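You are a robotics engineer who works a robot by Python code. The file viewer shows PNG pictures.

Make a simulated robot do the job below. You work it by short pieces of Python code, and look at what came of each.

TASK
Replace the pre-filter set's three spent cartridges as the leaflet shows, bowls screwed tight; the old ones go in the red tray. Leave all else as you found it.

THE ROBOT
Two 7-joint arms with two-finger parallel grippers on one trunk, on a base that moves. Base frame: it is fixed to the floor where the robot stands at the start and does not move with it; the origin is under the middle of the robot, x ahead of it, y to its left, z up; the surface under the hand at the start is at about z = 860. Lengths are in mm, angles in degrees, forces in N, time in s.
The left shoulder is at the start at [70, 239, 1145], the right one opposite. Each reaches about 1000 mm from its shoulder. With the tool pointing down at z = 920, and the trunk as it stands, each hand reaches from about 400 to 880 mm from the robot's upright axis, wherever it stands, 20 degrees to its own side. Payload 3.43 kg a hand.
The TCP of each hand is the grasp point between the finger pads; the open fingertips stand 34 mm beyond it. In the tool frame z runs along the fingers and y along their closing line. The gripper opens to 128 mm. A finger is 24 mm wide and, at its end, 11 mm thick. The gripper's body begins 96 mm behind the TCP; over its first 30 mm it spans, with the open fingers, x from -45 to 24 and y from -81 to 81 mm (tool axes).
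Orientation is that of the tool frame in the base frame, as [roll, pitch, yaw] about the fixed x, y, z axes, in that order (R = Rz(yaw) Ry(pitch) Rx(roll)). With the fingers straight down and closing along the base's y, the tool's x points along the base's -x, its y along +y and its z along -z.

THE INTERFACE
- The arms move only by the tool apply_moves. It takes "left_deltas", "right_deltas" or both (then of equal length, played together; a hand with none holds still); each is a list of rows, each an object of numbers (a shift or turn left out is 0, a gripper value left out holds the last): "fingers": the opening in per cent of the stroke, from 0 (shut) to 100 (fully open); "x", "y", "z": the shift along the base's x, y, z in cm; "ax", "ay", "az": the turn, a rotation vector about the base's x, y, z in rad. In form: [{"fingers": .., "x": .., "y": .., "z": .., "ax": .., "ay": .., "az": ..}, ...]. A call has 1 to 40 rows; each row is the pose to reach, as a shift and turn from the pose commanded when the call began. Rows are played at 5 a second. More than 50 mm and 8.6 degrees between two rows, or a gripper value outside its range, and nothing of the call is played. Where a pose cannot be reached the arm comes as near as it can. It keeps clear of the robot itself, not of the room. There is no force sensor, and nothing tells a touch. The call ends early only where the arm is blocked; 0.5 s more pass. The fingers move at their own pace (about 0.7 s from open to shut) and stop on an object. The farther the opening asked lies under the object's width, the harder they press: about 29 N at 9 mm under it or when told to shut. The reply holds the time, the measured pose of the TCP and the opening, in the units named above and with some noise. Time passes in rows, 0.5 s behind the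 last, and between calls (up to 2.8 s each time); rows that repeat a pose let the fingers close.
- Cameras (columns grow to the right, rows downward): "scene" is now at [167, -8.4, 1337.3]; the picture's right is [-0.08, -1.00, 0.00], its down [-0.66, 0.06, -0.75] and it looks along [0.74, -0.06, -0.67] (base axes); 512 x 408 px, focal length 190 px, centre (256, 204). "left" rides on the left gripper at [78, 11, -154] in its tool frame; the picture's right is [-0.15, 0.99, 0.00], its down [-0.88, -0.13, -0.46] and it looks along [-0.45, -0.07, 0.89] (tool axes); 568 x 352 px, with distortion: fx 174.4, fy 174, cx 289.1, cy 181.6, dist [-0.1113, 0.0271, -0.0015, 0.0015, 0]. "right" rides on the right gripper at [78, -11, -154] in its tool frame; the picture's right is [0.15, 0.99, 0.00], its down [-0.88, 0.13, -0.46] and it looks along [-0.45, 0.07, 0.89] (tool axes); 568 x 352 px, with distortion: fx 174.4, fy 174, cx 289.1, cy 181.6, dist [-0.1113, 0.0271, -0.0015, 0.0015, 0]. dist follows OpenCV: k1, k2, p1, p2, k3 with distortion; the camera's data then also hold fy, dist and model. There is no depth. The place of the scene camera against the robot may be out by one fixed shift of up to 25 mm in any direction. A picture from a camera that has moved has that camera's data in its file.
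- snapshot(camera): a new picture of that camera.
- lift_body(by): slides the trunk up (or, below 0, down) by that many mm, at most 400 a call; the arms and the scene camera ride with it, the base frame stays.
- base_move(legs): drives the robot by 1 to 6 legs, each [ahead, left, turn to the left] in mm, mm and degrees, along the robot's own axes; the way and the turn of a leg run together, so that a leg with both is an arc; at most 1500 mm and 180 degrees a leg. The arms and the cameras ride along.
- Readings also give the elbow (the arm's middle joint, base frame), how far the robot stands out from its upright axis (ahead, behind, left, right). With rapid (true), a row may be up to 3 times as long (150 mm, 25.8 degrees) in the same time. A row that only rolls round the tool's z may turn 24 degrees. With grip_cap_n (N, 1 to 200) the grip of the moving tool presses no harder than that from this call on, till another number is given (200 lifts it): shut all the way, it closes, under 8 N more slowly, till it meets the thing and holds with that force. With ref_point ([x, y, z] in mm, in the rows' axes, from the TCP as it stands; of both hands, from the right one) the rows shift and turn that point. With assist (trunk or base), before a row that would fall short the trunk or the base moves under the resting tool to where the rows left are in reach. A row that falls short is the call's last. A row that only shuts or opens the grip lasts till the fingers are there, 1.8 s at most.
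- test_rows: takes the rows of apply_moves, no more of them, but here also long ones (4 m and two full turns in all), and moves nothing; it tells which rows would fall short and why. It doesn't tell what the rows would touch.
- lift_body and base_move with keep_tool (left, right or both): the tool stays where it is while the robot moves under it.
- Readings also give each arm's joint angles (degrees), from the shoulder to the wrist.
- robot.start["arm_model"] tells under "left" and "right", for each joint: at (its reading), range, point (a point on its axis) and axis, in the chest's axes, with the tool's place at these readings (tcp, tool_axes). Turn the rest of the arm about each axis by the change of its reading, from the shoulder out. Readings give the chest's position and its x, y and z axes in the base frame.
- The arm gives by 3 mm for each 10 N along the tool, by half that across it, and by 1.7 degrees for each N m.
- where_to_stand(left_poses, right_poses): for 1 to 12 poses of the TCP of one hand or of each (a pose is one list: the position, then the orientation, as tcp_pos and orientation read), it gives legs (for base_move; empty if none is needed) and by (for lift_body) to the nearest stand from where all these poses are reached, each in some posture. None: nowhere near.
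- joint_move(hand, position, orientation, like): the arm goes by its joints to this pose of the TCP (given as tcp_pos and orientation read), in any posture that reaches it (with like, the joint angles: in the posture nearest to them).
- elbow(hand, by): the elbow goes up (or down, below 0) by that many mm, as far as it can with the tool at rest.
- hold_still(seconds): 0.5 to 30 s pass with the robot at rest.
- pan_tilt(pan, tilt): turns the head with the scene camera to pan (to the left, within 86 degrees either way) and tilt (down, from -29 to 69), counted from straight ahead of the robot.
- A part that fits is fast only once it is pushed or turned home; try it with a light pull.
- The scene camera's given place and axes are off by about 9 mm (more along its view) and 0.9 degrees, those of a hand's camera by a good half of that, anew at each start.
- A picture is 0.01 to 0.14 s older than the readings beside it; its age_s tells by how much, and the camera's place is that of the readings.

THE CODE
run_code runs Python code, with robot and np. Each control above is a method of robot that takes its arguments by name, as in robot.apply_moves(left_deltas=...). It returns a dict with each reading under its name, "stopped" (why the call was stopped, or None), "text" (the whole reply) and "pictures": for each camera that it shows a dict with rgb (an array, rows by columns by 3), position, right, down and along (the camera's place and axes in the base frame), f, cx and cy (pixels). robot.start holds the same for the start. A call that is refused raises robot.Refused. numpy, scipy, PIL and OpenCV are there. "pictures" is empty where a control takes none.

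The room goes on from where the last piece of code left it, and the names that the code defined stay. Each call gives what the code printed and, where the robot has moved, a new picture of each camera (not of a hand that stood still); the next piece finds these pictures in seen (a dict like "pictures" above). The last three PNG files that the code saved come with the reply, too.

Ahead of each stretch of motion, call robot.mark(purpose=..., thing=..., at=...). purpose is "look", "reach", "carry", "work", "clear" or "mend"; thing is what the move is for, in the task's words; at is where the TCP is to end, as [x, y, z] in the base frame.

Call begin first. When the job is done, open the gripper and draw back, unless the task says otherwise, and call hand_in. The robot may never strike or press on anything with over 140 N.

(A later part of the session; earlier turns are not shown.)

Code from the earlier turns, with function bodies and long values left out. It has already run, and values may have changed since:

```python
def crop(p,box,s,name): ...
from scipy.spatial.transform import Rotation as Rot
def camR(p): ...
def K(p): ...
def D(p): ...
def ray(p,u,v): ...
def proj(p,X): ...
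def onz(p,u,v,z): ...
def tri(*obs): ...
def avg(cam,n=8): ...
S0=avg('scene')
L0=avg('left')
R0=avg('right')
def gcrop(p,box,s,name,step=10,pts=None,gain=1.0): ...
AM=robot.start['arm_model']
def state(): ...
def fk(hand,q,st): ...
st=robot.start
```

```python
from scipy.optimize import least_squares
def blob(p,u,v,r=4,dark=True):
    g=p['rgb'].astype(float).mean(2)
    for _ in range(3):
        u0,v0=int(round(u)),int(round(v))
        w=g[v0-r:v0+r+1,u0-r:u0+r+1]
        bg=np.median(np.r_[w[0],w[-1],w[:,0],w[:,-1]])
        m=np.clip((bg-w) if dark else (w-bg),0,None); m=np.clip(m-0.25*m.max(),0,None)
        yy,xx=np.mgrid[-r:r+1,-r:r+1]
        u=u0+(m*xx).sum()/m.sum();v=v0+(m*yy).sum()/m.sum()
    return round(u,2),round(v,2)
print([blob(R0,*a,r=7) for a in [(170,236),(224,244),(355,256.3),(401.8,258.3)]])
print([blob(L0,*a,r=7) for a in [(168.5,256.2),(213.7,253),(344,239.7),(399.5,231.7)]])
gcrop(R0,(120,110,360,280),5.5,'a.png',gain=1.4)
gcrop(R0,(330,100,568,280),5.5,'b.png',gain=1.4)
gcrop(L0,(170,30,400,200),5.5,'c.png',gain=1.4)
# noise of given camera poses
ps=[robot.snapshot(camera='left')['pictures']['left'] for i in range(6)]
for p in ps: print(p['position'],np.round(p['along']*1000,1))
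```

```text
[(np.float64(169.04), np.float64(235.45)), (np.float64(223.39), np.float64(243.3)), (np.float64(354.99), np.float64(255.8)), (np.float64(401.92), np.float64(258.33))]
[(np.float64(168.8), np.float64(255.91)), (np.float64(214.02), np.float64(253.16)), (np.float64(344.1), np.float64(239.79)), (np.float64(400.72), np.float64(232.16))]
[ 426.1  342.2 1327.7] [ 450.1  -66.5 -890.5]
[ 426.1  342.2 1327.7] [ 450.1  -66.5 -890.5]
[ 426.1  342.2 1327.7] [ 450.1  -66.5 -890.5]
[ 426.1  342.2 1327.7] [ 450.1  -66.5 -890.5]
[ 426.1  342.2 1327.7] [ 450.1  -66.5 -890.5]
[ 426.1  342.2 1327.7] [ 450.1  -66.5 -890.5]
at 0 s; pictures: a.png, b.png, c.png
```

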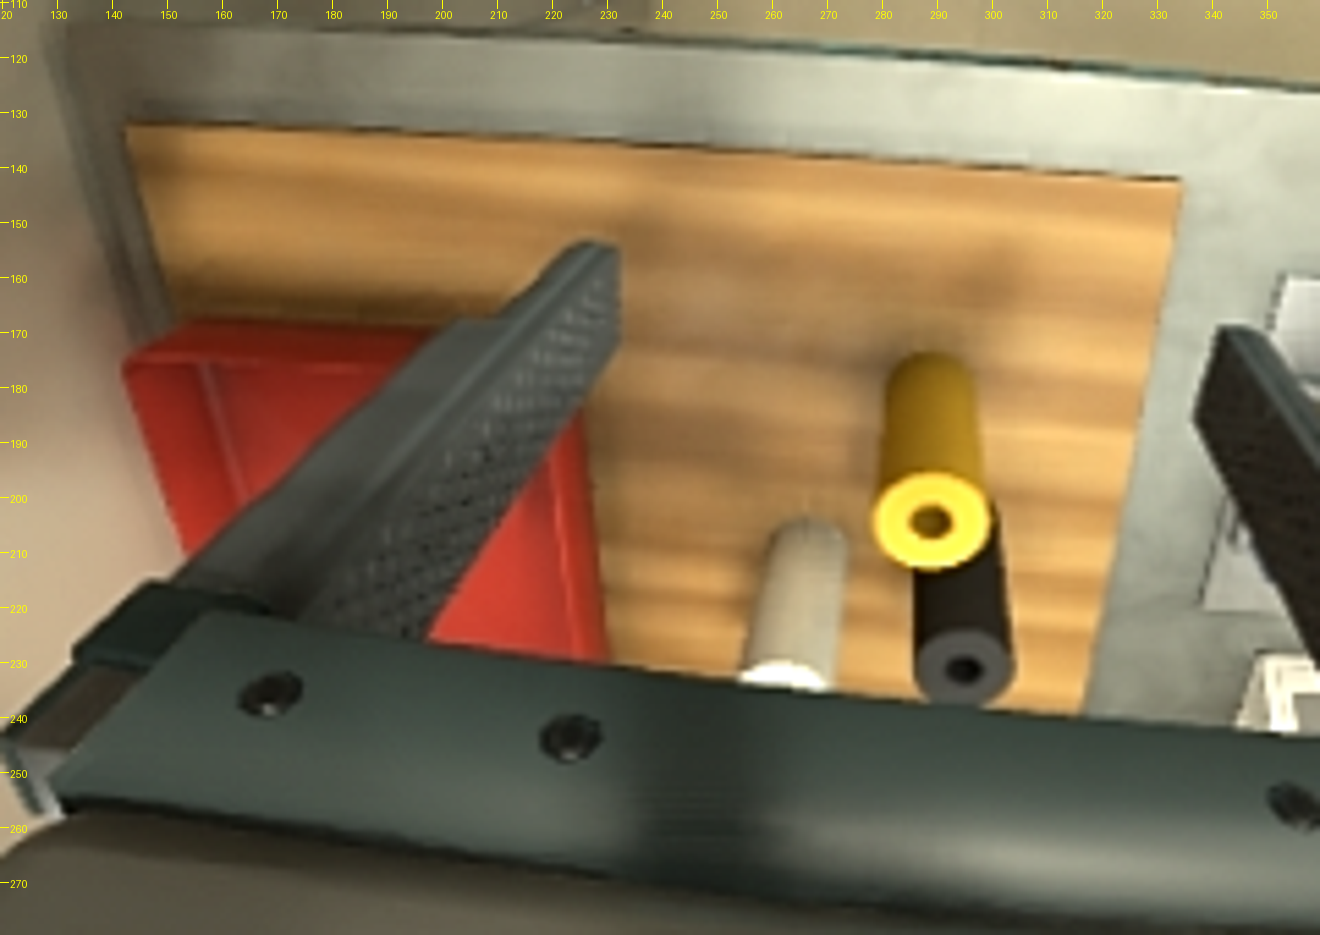

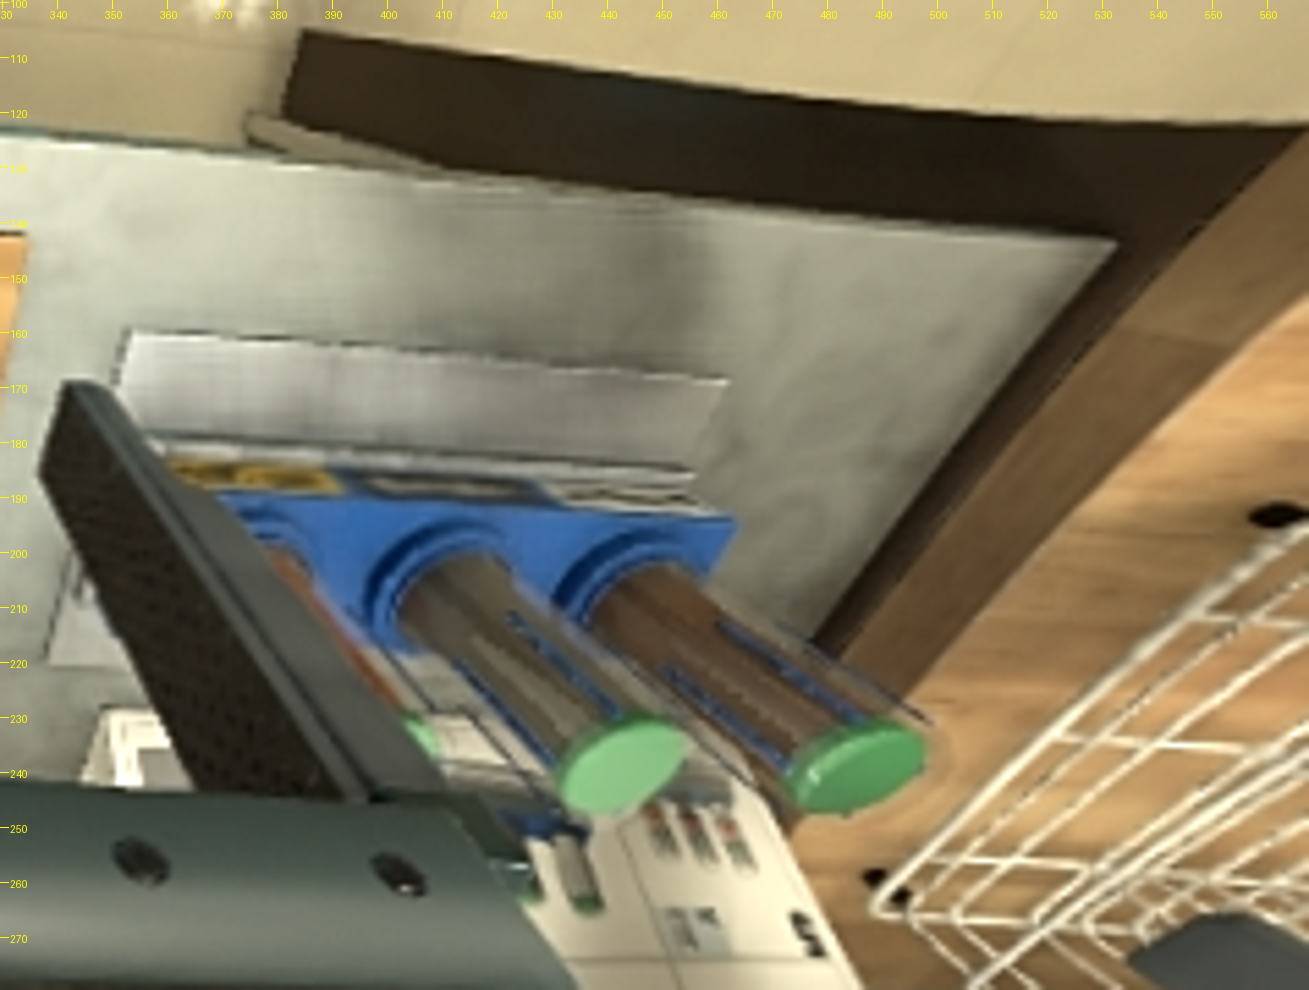

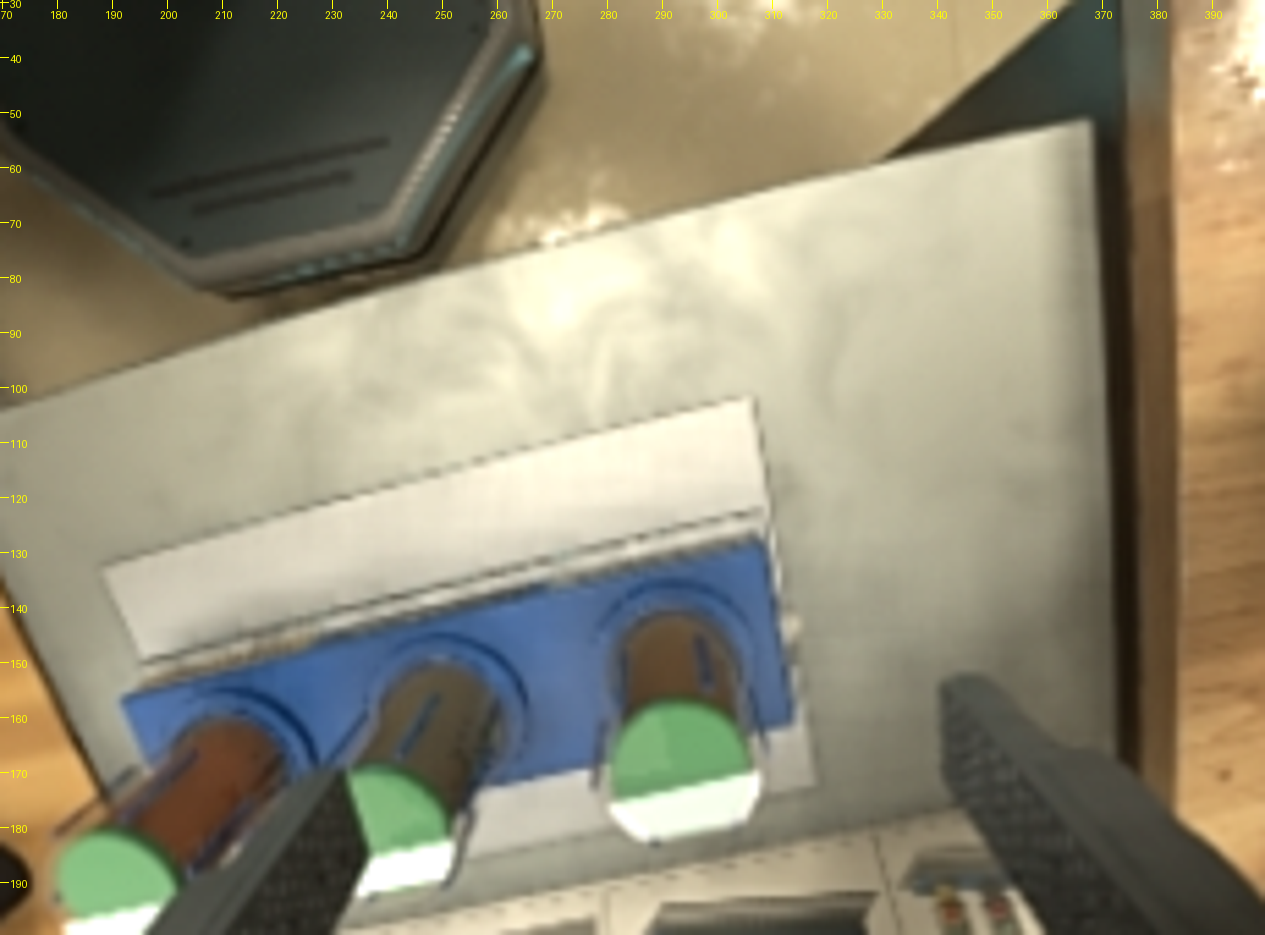

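```python
def Rori(o): return Rot.from_euler('xyz',o,degrees=True).as_matrix()
def orth(M):
    U,_,Vt=np.linalg.svd(M); return U@Vt
# nominal mounts (camera axes in tool frame, rows right/down/along)
def mount(hand):
    s=1 if hand=='left' else -1
    al=np.array([-0.4535,-0.0655*s,0.8889]); al/=np.linalg.norm(al)
    r=np.array([-0.1452*s,0.9894,0.]); r-=al*(r@al); r/=np.linalg.norm(r)
    return np.array([78.,11.*s,-154.]),np.array([r,np.cross(al,r),al])
for h,p in (('left',L0),('right',R0)):
    Rt=Rori(st[h+'_orientation']); print(h,np.round(camR(p)@Rt*1000,1),Rt.T@(p['position']-st[h+'_tcp_pos']))
for p,n in ((S0,'scene'),(L0,'left'),(R0,'right')): p['cam']=n
CAL={c:np.zeros(6) for c in ('scene','left','right')}
def cor(p,cal=None):
    c=(CAL if cal is None else cal)[p['cam']]
    R=orth(camR(p)); q=dict(p)
    q['position']=p['position']+R.T@c[:3]
    R2=Rot.from_rotvec(np.radians(c[3:])).as_matrix().T@R
    q['right'],q['down'],q['along']=R2
    return q
OBS={
'plate_fl':[(S0,107.0,282.3),(L0,306.3,101.7),(R0,461.9,168.6)],
'plate_fr':[(S0,228.0,264.8),(L0,188.1,132.8),(R0,353.1,159.4)],
'board_fl':[(S0,249.0,273.3),(L0,163.5,124),(R0,334.3,142.3)],
'board_fr':[(S0,402.3,249.3),(R0,142.3,132)],
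'table_fl':[(S0,18,328.5),(L0,367.8,51.2),(R0,532.5,143.2)],
'yel':[(S0,278,213.3),(L0,123.8,185),(R0,288.7,204.2)],
'blk':[(L0,145.5,207.5),(R0,294.7,231.2)],
'wh':[(S0,287.4,191),(L0,129.5,218.7)],
'blue_fl':[(S0,110.4,254),(L0,308.2,128.2),(R0,463.2,194)],
'blue_fr':[(S0,222.2,239.3),(L0,191.3,157)],
'tray_fr':[(S0,385.8,216),(R0,141.8,176.5),(L0,40,193.7)],
'plate_br':[(S0,224.2,216.8),(R0,338,220.2)],
'cap1':[(S0,112.3,208),(L0,293.2,167.3),(R0,486,239.5)],
'cap3':[(S0,196.7,198.7),(L0,190.3,189.7)],
}
TOOL={h:(np.array(st[h+'_tcp_pos']),Rori(st[h+'_orientation'])) for h in ('left','right')}
TOBS=[(R0,'right',k,uv) for k,uv in zip(['-2','-1','+1','+2'],[(169.04,235.45),(223.39,243.3),(354.99,255.8),(401.92,258.33)])]
TOBS+=[(L0,'left',k,uv) for k,uv in zip(['-2','-1','+1','+2'],[(168.8,255.91),(214.02,253.16),(344.1,239.79),(400.72,232.16)])]
TOBS+=[(S0,'right',k,uv) for k,uv in zip(['+2','+1','-1','-2'],[(287,162),(303.5,161.2),(342.3,159),(358,158.2)])]
TOBS+=[(S0,'left',k,uv) for k,uv in zip(['-1','-2'],[(31.7,116),(49.7,115.7)])]
# finger tips: inner edge corners (a: camera side, b: far side)
TOBS+=[(R0,'right','-b',(232.3,170.5)),(R0,'right','+b',(336.5,185)),(L0,'left','+b',(340.8,170.5)),(L0,'left','-b',(236.5,185)),
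       (R0,'right','-a',(231.5,154.5)),(R0,'right','+a',(341,169)),(L0,'left','+a',(340.5,153.5)),(L0,'left','-a',(232.3,169.7)),
       (S0,'right','+t',(268.8,220)),(S0,'right','-t',(337.5,214.5)),(S0,'left','-t',(114.5,183.5)),(S0,'left','+t',(41.5,187))]
def tpt(k,g):
    s=1 if k[0]=='+' else -1
    return {'1':[g[0],s*g[1],g[3]],'2':[g[0],s*g[2],g[3]],'a':[g[4],s*64,34],'b':[-g[4],s*64,34],'t':[0,s*68.5,34]}[k[1]]
def BA(OBS,TOBS,verbose=True):
    names=list(OBS)
    X0=[tri(*[(cor(p),u,v) for p,u,v in OBS[n]])[0] for n in names]
    x0=np.r_[CAL['scene'],CAL['left'],CAL['right'],[24,28,52,-105,10],np.ravel(X0)]
    def res(x,det=False):
        cal=dict(scene=x[:6],left=x[6:12],right=x[12:18]);g=x[18:23];X=x[23:].reshape(-1,3)
        cache={}
        def C(p):
            if id(p) not in cache: cache[id(p)]=cor(p,cal)
            return cache[id(p)]
        r=[];lab=[]
        for n,Xi in zip(names,X):
            for p,u,v in OBS[n]: r.append((proj(C(p),Xi)-[u,v])/0.5);lab.append((n,p['cam']))
        for p,h,k,uv in TOBS:
            t,R=TOOL[h]; r.append((proj(C(p),t+R@tpt(k,g))-uv)/(1.0 if k[1] in 'abt' else 0.7));lab.append((h+k,p['cam']))
        if det: return r,lab
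        return np.r_[np.ravel(r),x[:3]/15,x[3:6]/.7,x[6:9]/4,x[9:12]/.4,x[12:15]/4,x[15:18]/.4,(g[0]-24)/2]
    s=least_squares(res,x0,loss='soft_l1')
    x=s.x;CAL.update(scene=x[:6],left=x[6:12],right=x[12:18])
    if verbose:
        print({k:np.round(v,2).tolist() for k,v in CAL.items()},x[18:23])
        for a,b in zip(*res(x,True)):
            if np.abs(a).max()>1.3: print(b,a)
    return dict(zip(names,x[23:].reshape(-1,3)))
PT=BA(OBS,TOBS)
for k,v in PT.items(): print(k,v)
```

```text
left [[-145.5  989.3   -1.8]
 [-879.4 -130.2 -457.8]
 [-453.2  -64.9  889. ]] [  79.1   11.7 -154. ]
right [[ 144.9  989.5    2.2]
 [-881.1  130.  -454.7]
 [-450.1   64.   890.7]] [  77.7  -11.1 -152.2]
{'scene': [-10.03, -15.05, -18.09, 0.33, -0.1, 0.36], 'left': [1.72, 0.02, -1.48, 0.24, 0.15, 0.01], 'right': [1.7, -2.14, -3.33, -0.28, 0.37, 0.14]} [  21.6   29.1   53.2 -102.4   10.5]
('tray_fr', 'left') [-0.1  1.9]
('cap1', 'left') [-0.4  2.7]
('cap3', 'scene') [-0.4  1.4]
('right+t', 'scene') [ 1.3 -1.7]
plate_fl [445.6 385.2 862.9]
plate_fr [470.4  59.2 861.7]
board_fl [435.1  -0.7 864.7]
board_fr [ 469.7 -473.6  868.3]
table_fl [351.5 539.7 858.1]
yel [551.7 -95.2 976.6]
blk [623.5 -71.  977.1]
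wh [ 653.1 -143.6  977.7]
blue_fl [502.5 379.2 910.6]
blue_fr [527.1  72.7 909.6]
tray_fr [ 566.3 -458.7  917.7]
plate_br [673.3  78.4 856.3]
cap1 [ 546.4  334.1 1038.3]
cap3 [ 561.2  126.2 1039.1]
at 0 s; pictures: none, as the robot has not moved
```

```python
Sc=cor(S0);Lc=cor(L0);Rc=cor(R0)
print(Sc['position'])
for nm,(u,v) in dict(table_fl=(18,329),table_fr=(420,261),table_br=(335,170),back=(225,179.5),leafl_bl=(93,226),leafl_br=(212,212)).items():
    print(nm,onz(Sc,u,v,860))
for nm,(u,v) in dict(boardbl=(237,191),boardfr=(402,249.5),tray_fl=(328,233),tray_fr=(380,227)).items():
    print(nm,onz(Sc,u,v,866))
for nm,(u,v) in dict(t_fl=(331,224),t_fr=(385.8,216),t_bl=(303,179.5)).items():
    print(nm,onz(Sc,u,v,916))
def onx(p,u,v,x):
    d=ray(p,u,v); return p['position']+d*(x-p['position'][0])/d[0]
b=onx(Sc,225,71,860);print('shelf back',b)
print('shelf front',onz(Sc,225,88,b[2]),onz(Sc,120,90.5,b[2]),onz(Sc,300,86,b[2]))
for x in (600,650,700): print(onx(Sc,225,95.5,x),onx(Sc,150,92,x))
for x in (700,740,780): print('leaflet top',onx(Sc,202,128.5,x),onx(Sc,68.5,136.5,x))
gcrop(S0,(100,55,320,110),6,'a.png',gain=1.4)
gcrop(R0,(0,0,568,352),2.3,'b.png',step=20,gain=1.3)
gcrop(L0,(0,0,568,352),2.3,'c.png',step=20,gain=1.3)
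```

```text
[ 164.4    1.9 1360.6]
table_fl [349.4 536.4 860. ]
table_fr [ 431.3 -507.   860. ]
table_br [ 950.3 -460.9  860. ]
back [917.7  83.7 860. ]
leafl_bl [667.3 540.3 860. ]
leafl_br [700.7 125.6 860. ]
boardbl [815.8  28.5 866. ]
boardfr [ 470.6 -475.1  866. ]
tray_fl [ 555.2 -272.5  866. ]
tray_fr [ 564.7 -460.8  866. ]
t_fl [ 550.4 -267.8  916. ]
t_fr [ 568.3 -460.6  916. ]
t_bl [ 802.7 -247.8  916. ]
shelf back [ 860.    34.2 1284.4]
shelf front [ 605.2   25.5 1284.4] [ 604.4  226.3 1284.4] [ 608.  -127.6 1284.4]
[ 600.    26.7 1272.2] [ 600.   170.  1281.5]
[ 650.    29.5 1262.1] [ 650.   189.3 1272.4]
[ 700.    32.4 1252. ] [ 700.   208.6 1263.4]
leaflet top [ 700.   103.5 1173.8] [ 700.   452.7 1165.6]
leaflet top [ 740.   111.1 1159.9] [ 740.   486.4 1151. ]
leaflet top [ 780.   118.6 1145.9] [ 780.   520.  1136.5]
at 0 s; pictures: a.png, b.png, c.png
```

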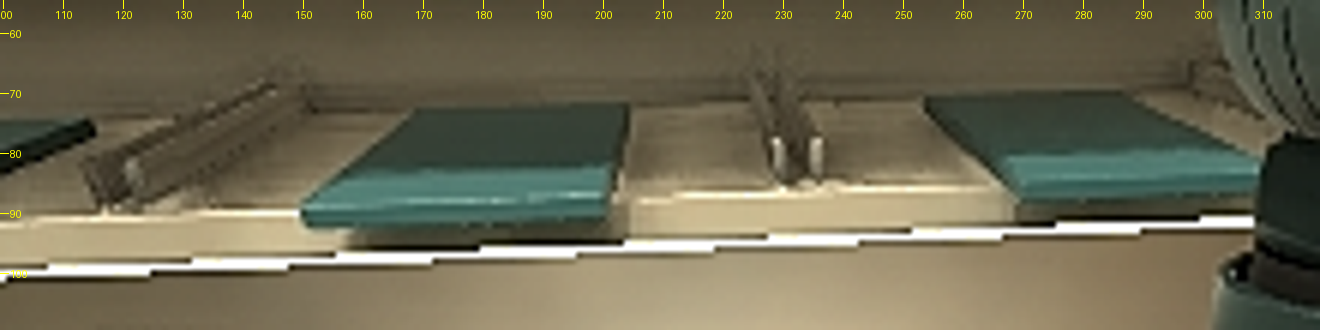

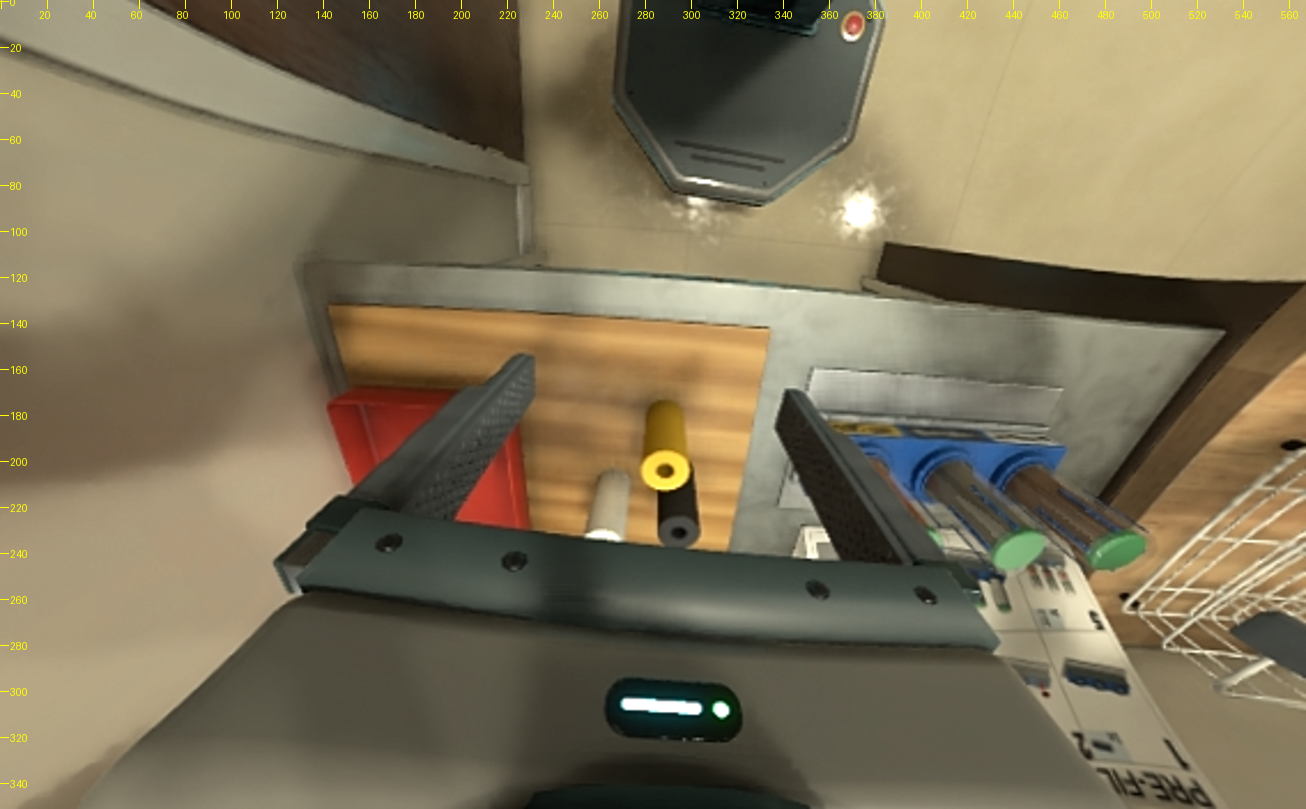

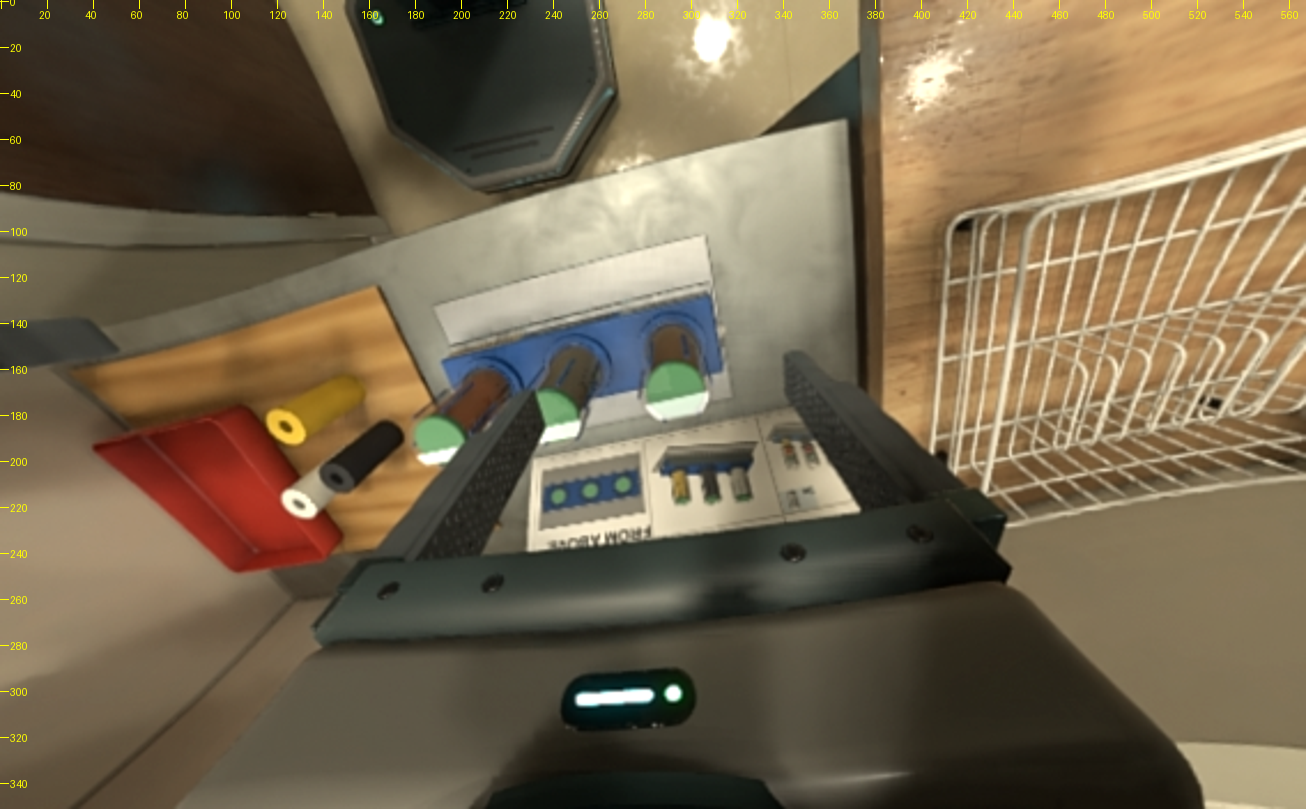

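```python
def show(r,keys=None):
    print('\n'.join(l for l in r['text'].split('\n') if not l.startswith(('chest axes','scene','camera'))))
robot.mark(purpose='reach',thing='pre-filter set (stand in front of it)',at=[505,330,1173])
r=robot.base_move(legs=[[0,180,0]],keep_tool='both'); show(r); st=r
S1=avg('scene');S1['cam']='scene'
gcrop(S1,(0,20,512,300),2.6,'a.png',step=20,gain=1.3)
```

```text
t: 4.0
left_tcp_pos: [503.7, 321.5, 1173.4]
left_orientation: [180.0, -0.2, -179.9]
left_finger_gap: 128.0
left_joint angles: [113.2, 34.4, -78.2, 107.1, 116.6, -106.9, 78.7]
left_elbow: [407.3, 632.3, 1299.9]
right_tcp_pos: [427.3, -124.8, 1122.4]
right_orientation: [180.0, 0.0, -179.9]
right_finger_gap: 128.1
right_joint angles: [99.0, 56.5, -61.4, 125.7, -62.9, 115.3, -103.3]
right_elbow: [326.0, -406.9, 1204.1]
trunk travel left (down, up): [-627.0, 313.0]
robot x, y, heading: [0.6, 175.4, 0.1]
stands out: [551.0, 299.0, 528.0, 661.0]
chest position: [3.6, 171.7, 1146.9]
head pan, tilt: [-4.9, 41.5]
at 4 s; pictures: scene, right, left, a.png
```

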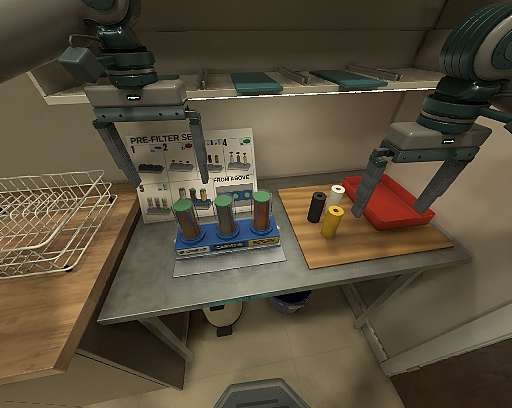

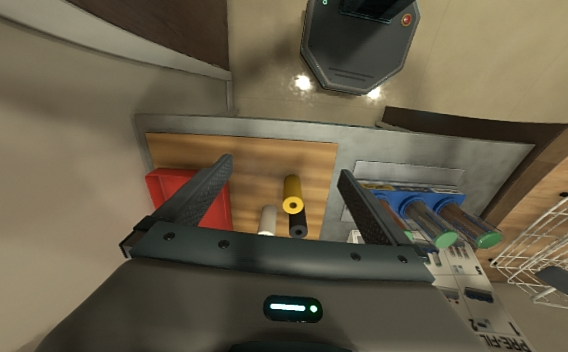

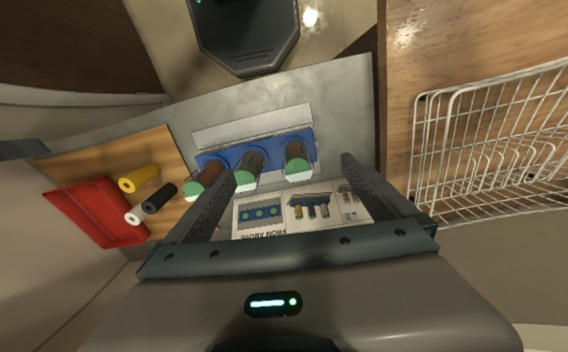

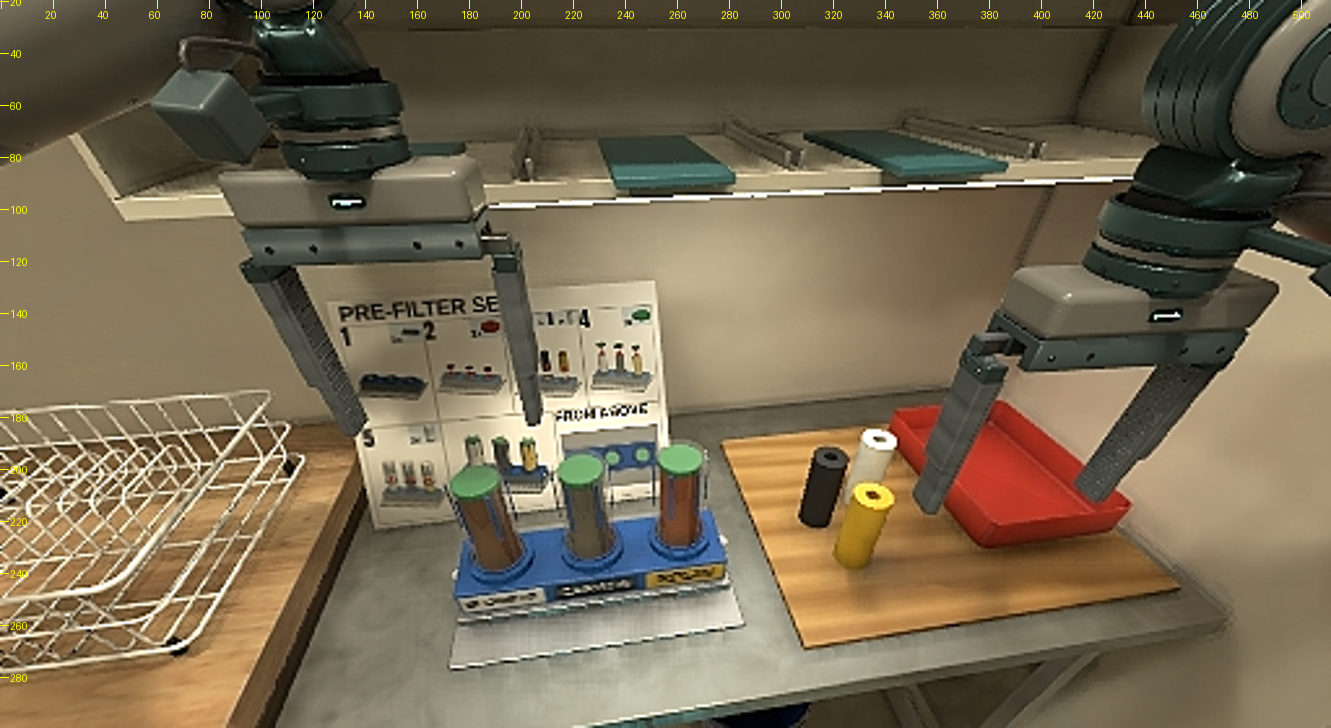

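```python
L1=avg('left');L1['cam']='left';R1=avg('right');R1['cam']='right'
S1c=cor(S1)
print('plateFL',tri((Sc,150,89.5),(S1c,235.7,89.5)))
print('plateFR',tri((Sc,200,88.5),(S1c,281.7,87.7)))
print('plateBL',tri((Sc,168.5,72.5),(S1c,229.5,73)))
print('divider',tri((Sc,235.6,78),(S1c,307.5,77)))
print('plate3FL',tri((Sc,269.5,85.5),(S1c,346.5,85)))
print('leafTR',tri((Sc,202,128.5),(S1c,251,127.7)))
print('leafTL',tri((Sc,68.5,136.5),(S1c,124.7,135.3)))
print('yel',tri((Sc,278,213.3),(S1c,335,209.8)))
gcrop(S1,(180,55,400,110),6,'a.png',gain=1.4)
gcrop(S1,(120,120,290,285),7,'b.png',gain=1.3)
gcrop(S1,(270,160,480,280),6,'c.png',gain=1.3)
```

```text
plateFL (array([ 621. ,  176.5, 1281.5]), [array([0.1, 0.3]), array([-0. , -0.3])])
plateFR (array([ 627.4,   78.3, 1280.9]), [array([-0. , -0.1]), array([-0. ,  0.1])])
plateBL (array([ 835.9,  192.9, 1285.2]), [array([0.1, 0.3]), array([-0. , -0.3])])
divider (array([ 695.1,    3.4, 1289.3]), [array([-0. , -0.4]), array([-0. ,  0.3])])
plate3FL (array([ 634.8,  -68.3, 1281.9]), [array([-0. ,  0.1]), array([ 0. , -0.1])])
leafTR (array([ 854.5,  132.8, 1119.5]), [array([0. , 0.1]), array([-0. , -0.1])])
leafTL (array([ 817.6,  551.7, 1122.7]), [array([0., 0.]), array([-0., -0.])])
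yel (array([556.3, -95.3, 973.6]), [array([-0. , -0.2]), array([0. , 0.2])])
at 4 s; pictures: a.png, b.png, c.png
```

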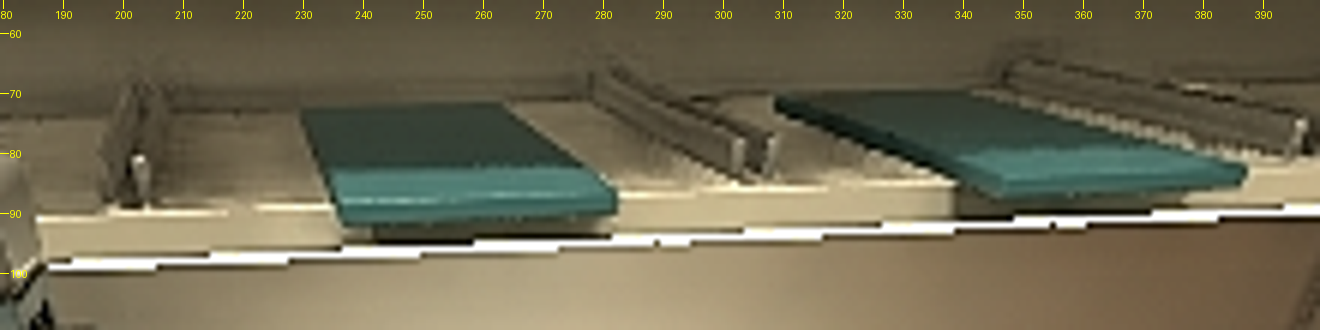

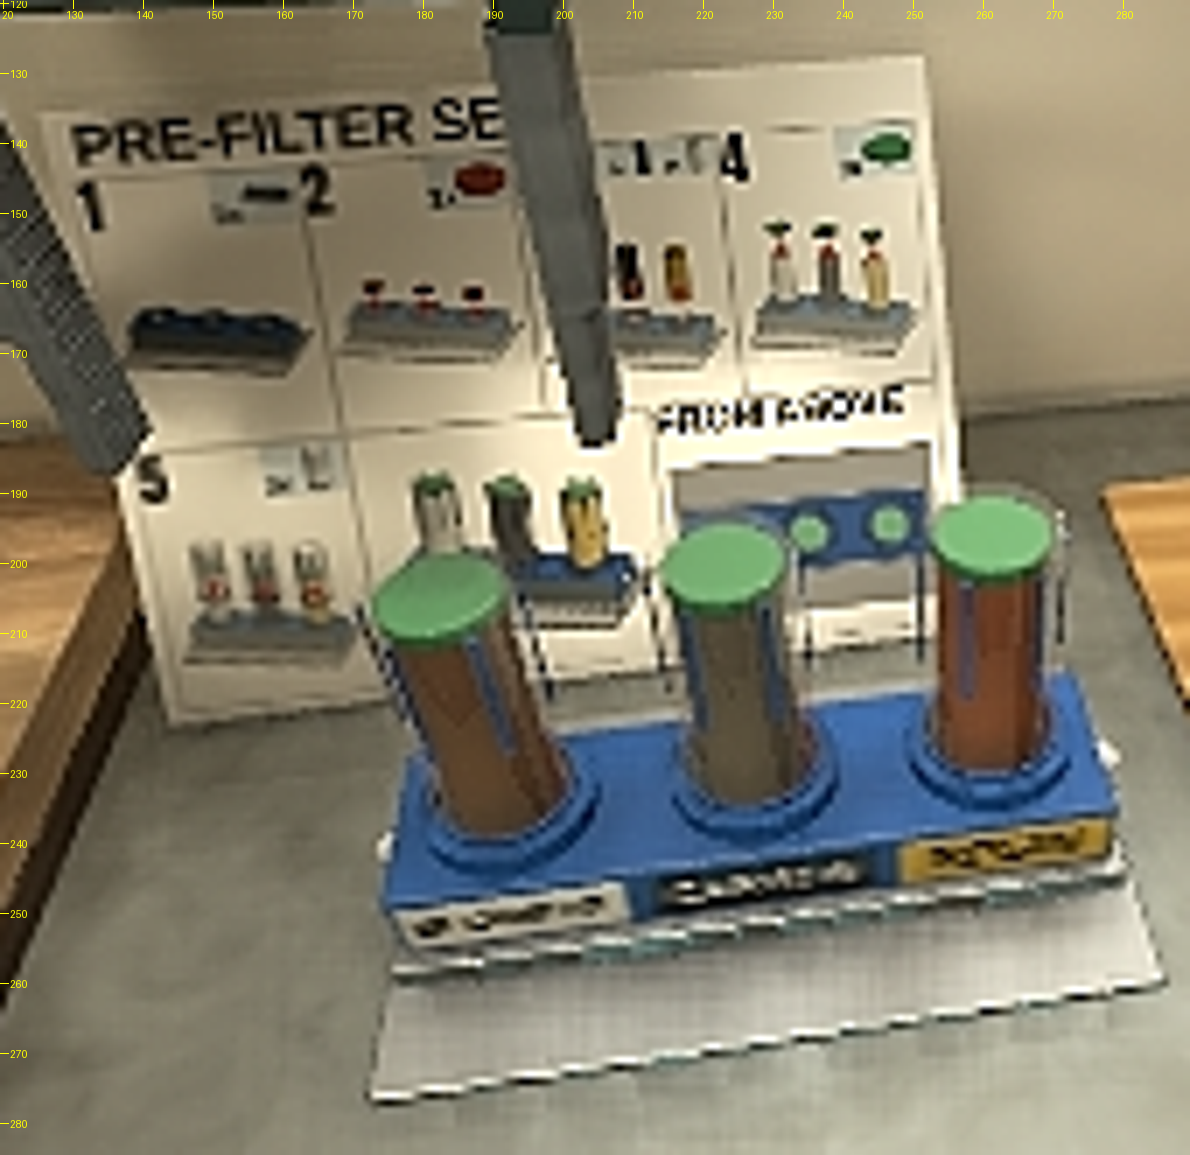

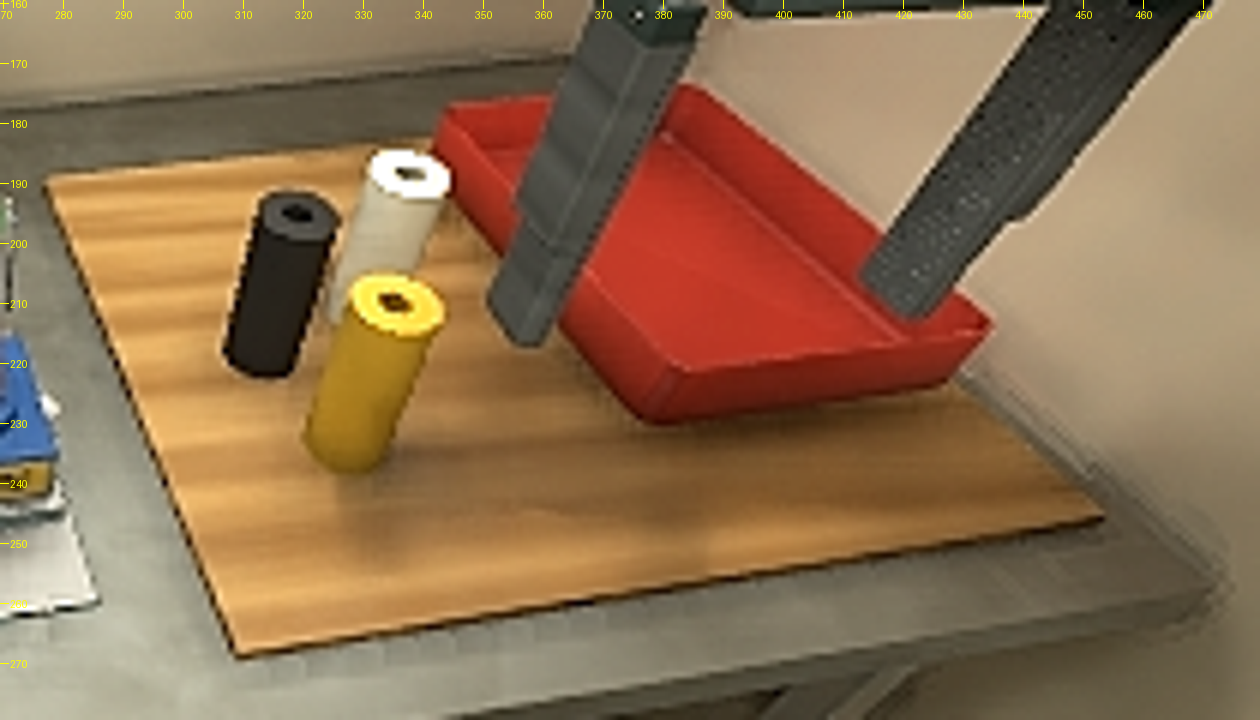

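```python
def wristpts(hand,s,r,hw):
    tcp,Rt,pts=fk(hand,s[hand+'_joint angles'],s)
    t=np.array(s[hand+'_tcp_pos']);R=Rori(s[hand+'_orientation'])
    w=t-236*R[:,2]
    f=pts[5]-pts[4];f/=np.linalg.norm(f)
    a=np.cross(f,R[:,2]);a/=np.linalg.norm(a);b=np.cross(a,R[:,2])
    th=np.linspace(0,2*np.pi,60)
    out=[w+s_*hw*a+r*(np.cos(x)*b+np.sin(x)*R[:,2]) for x in th for s_ in (-1,1)]
    return w,a,f,np.array(out)
w,a,f,o=wristpts('right',robot.start,50,30);print(w,a,f)
gcrop(S0,(270,0,470,180),6,'a.png',pts=np.vstack([proj(Sc,o),proj(Sc,w),proj(Sc,w+40*a),proj(Sc,w-40*a)]),gain=1.4)
w,a,f,o=wristpts('right',st,50,30);print(w,a,f)
gcrop(S1,(372,0,512,180),6,'b.png',pts=np.vstack([proj(S1c,o),proj(S1c,w)]),gain=1.4)
t=np.array(st['left_tcp_pos']);R=Rori(st['left_orientation'])
pp=[t+R@[x,y,z] for x in (-45,24) for y in (-66,66) for z in (-96,-126,-145)]+[t+R@[35*np.cos(q),35*np.sin(q),-170] for q in np.linspace(0,6.28,30)]+[t+R@[78,11,-154]]
gcrop(S1,(40,0,220,190),6,'c.png',pts=proj(S1c,pp),gain=1.4)
```

```text
[ 426.3 -116.5 1359. ] [-1.  -0.2 -0. ] [-0.2  0.9  0.4]
[ 427.3 -124.8 1358.4] [-1.   0.2  0. ] [0.2 0.9 0.4]
at 4 s; pictures: a.png, b.png, c.png
```

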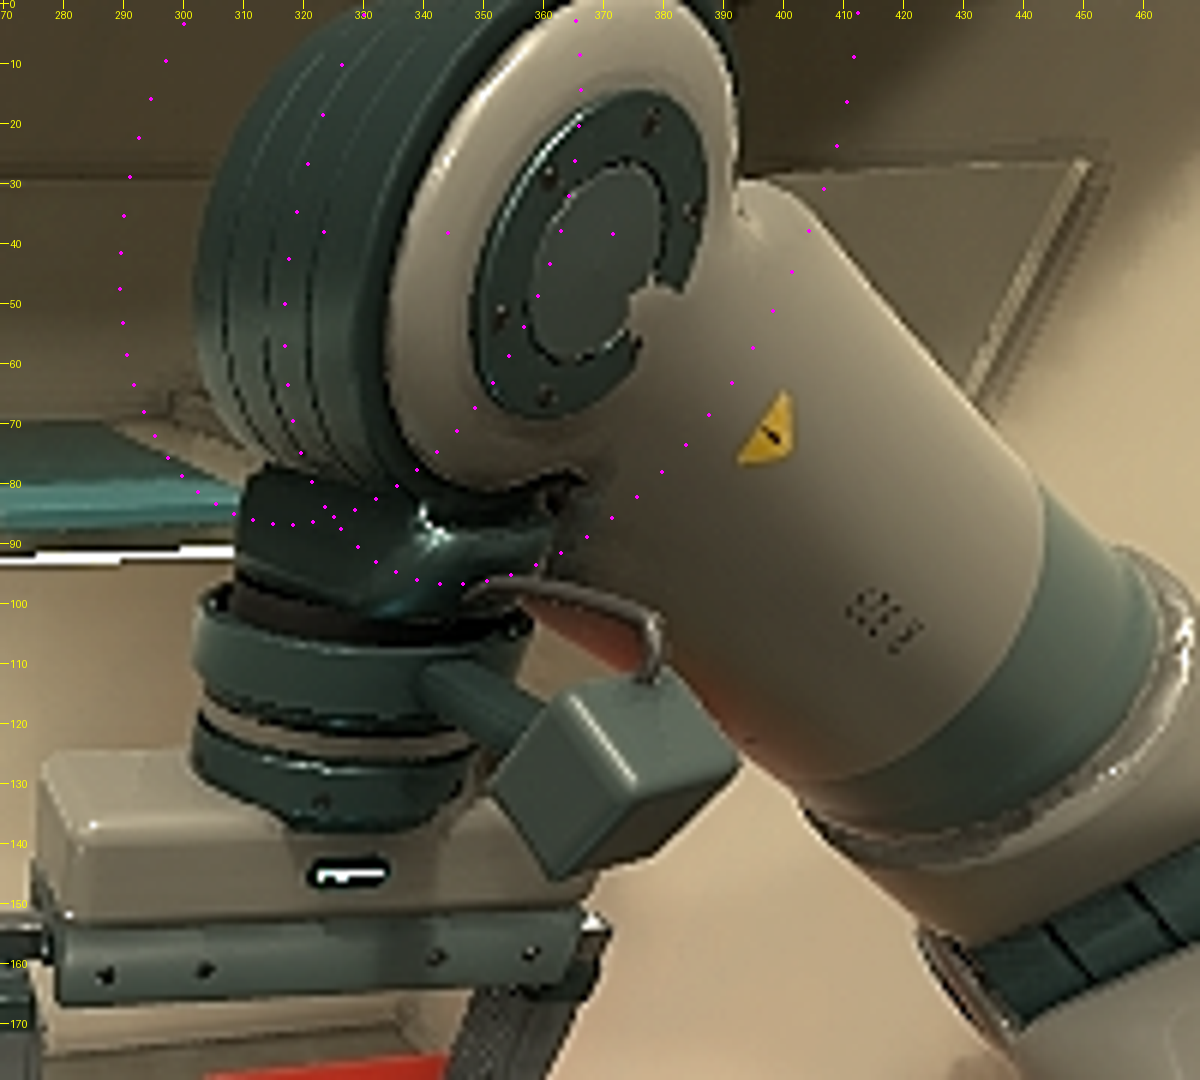

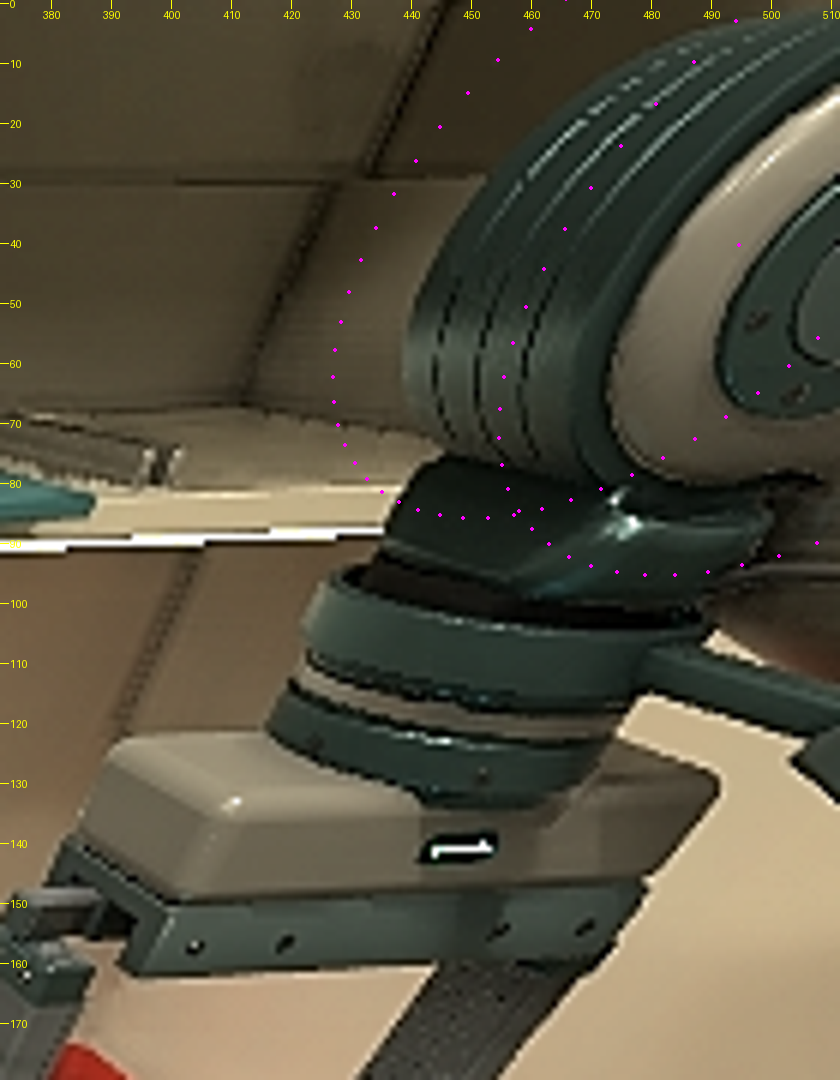

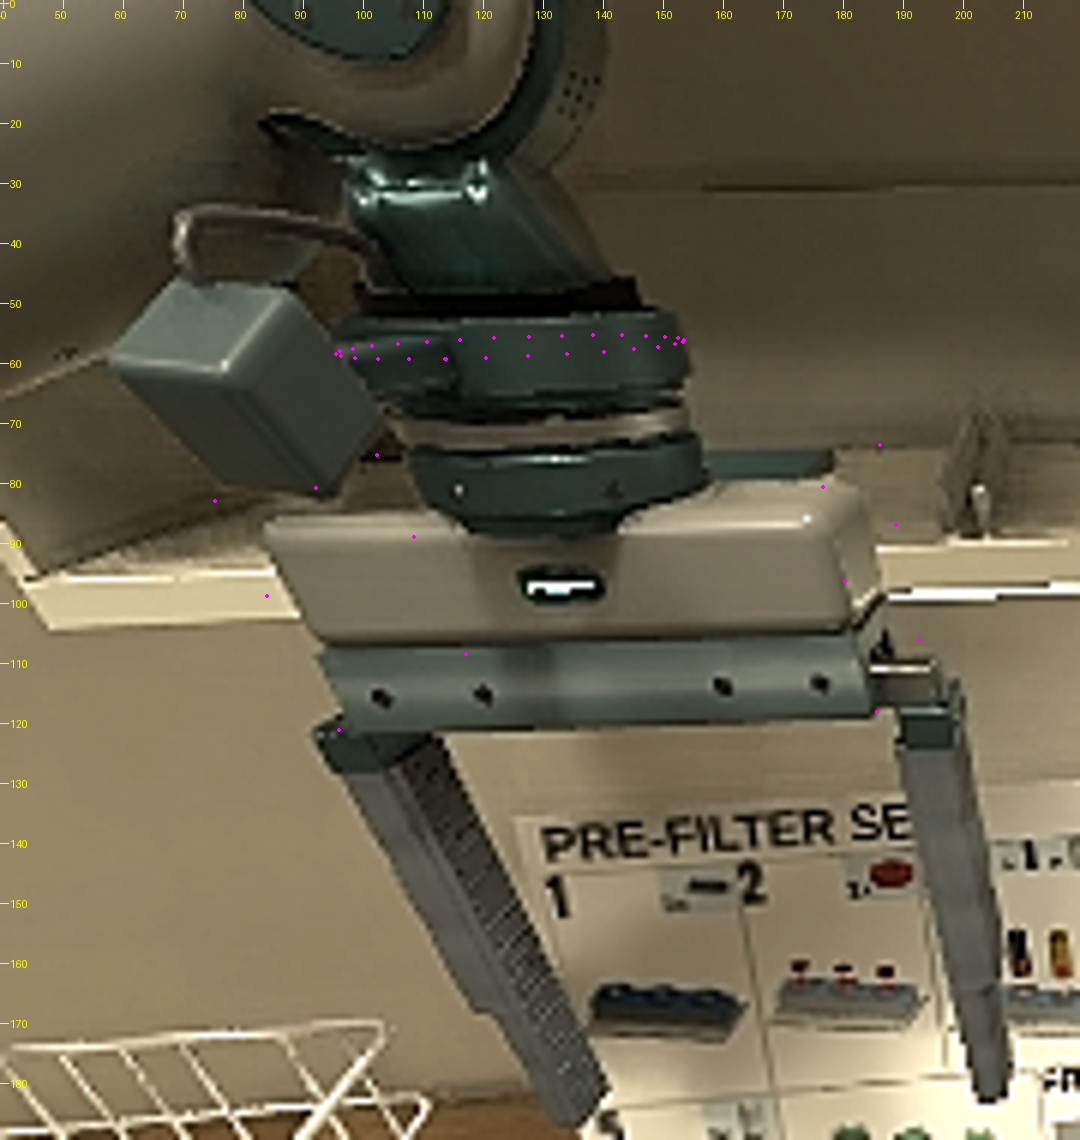

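```python
for uv in [(227,5),(227,40),(227,70),(229,75),(225,90),(226,108)]: print(uv,onz(Rc,*uv,0))
for uv in [(352,365),(357,378),(370,400),(338,335)]: print(uv,onz(Sc,*uv,0))
def rows_for(cur_p,cur_R,poses):
    out=[]
    for (p,R,f) in poses:
        d=(np.array(p)-cur_p)/10; rv=Rot.from_matrix(R@cur_R.T).as_rotvec()
        row=dict(x=d[0],y=d[1],z=d[2],ax=rv[0],ay=rv[1],az=rv[2])
        if f is not None: row['fingers']=f
        out.append({k:float(v) for k,v in row.items()})
    return out
def RD(psi,pitch=0):
    # tool down, turned psi deg CCW (from above) from the start yaw; pitch>0: fingers point forward
    return Rot.from_euler('y',-pitch,degrees=True).as_matrix()@Rot.from_euler('z',psi,degrees=True).as_matrix()@np.diag([-1.,1,-1])
cp=np.array(st['left_tcp_pos']);cR=Rori(st['left_orientation'])
poses=[([520,330,1080],RD(0),None),([546,334,980],RD(0),None)]+[([546,334,980],RD(a),None) for a in (-60,-120,-180,-240)]
print(robot.test_rows(left_deltas=rows_for(cp,cR,poses))['text'])
gcrop(L1,(170,120,330,205),8,'a.png',gain=1.4)
gcrop(R1,(380,170,520,260),9,'b.png',gain=1.4)
```

```text
(227, 5) [ -90.1 -550.     0. ]
(227, 40) [  83.5 -545.6    0. ]
(227, 70) [ 251.3 -540.6    0. ]
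(229, 75) [ 279.4 -526.6    0. ]
(225, 90) [ 374.  -551.3    0. ]
(226, 108) [ 489.8 -542.8    0. ]
(352, 365) [ 316.8 -536.5    0. ]
(357, 378) [ 263.3 -538.2    0. ]
(370, 400) [ 179.5 -563.2    0. ]
(338, 335) [ 459.4 -517.3    0. ]
left hand would fall short: row 5, 6 (row 5: joint 3, 7 at its end (1 is at the shoulder); short by 2.0 mm and 60.0 degrees; another posture of the arm reaches the last pose; with assist the robot looks for a place from which the rows are in reach)
at 4 s; pictures: scene, a.png, b.png
```

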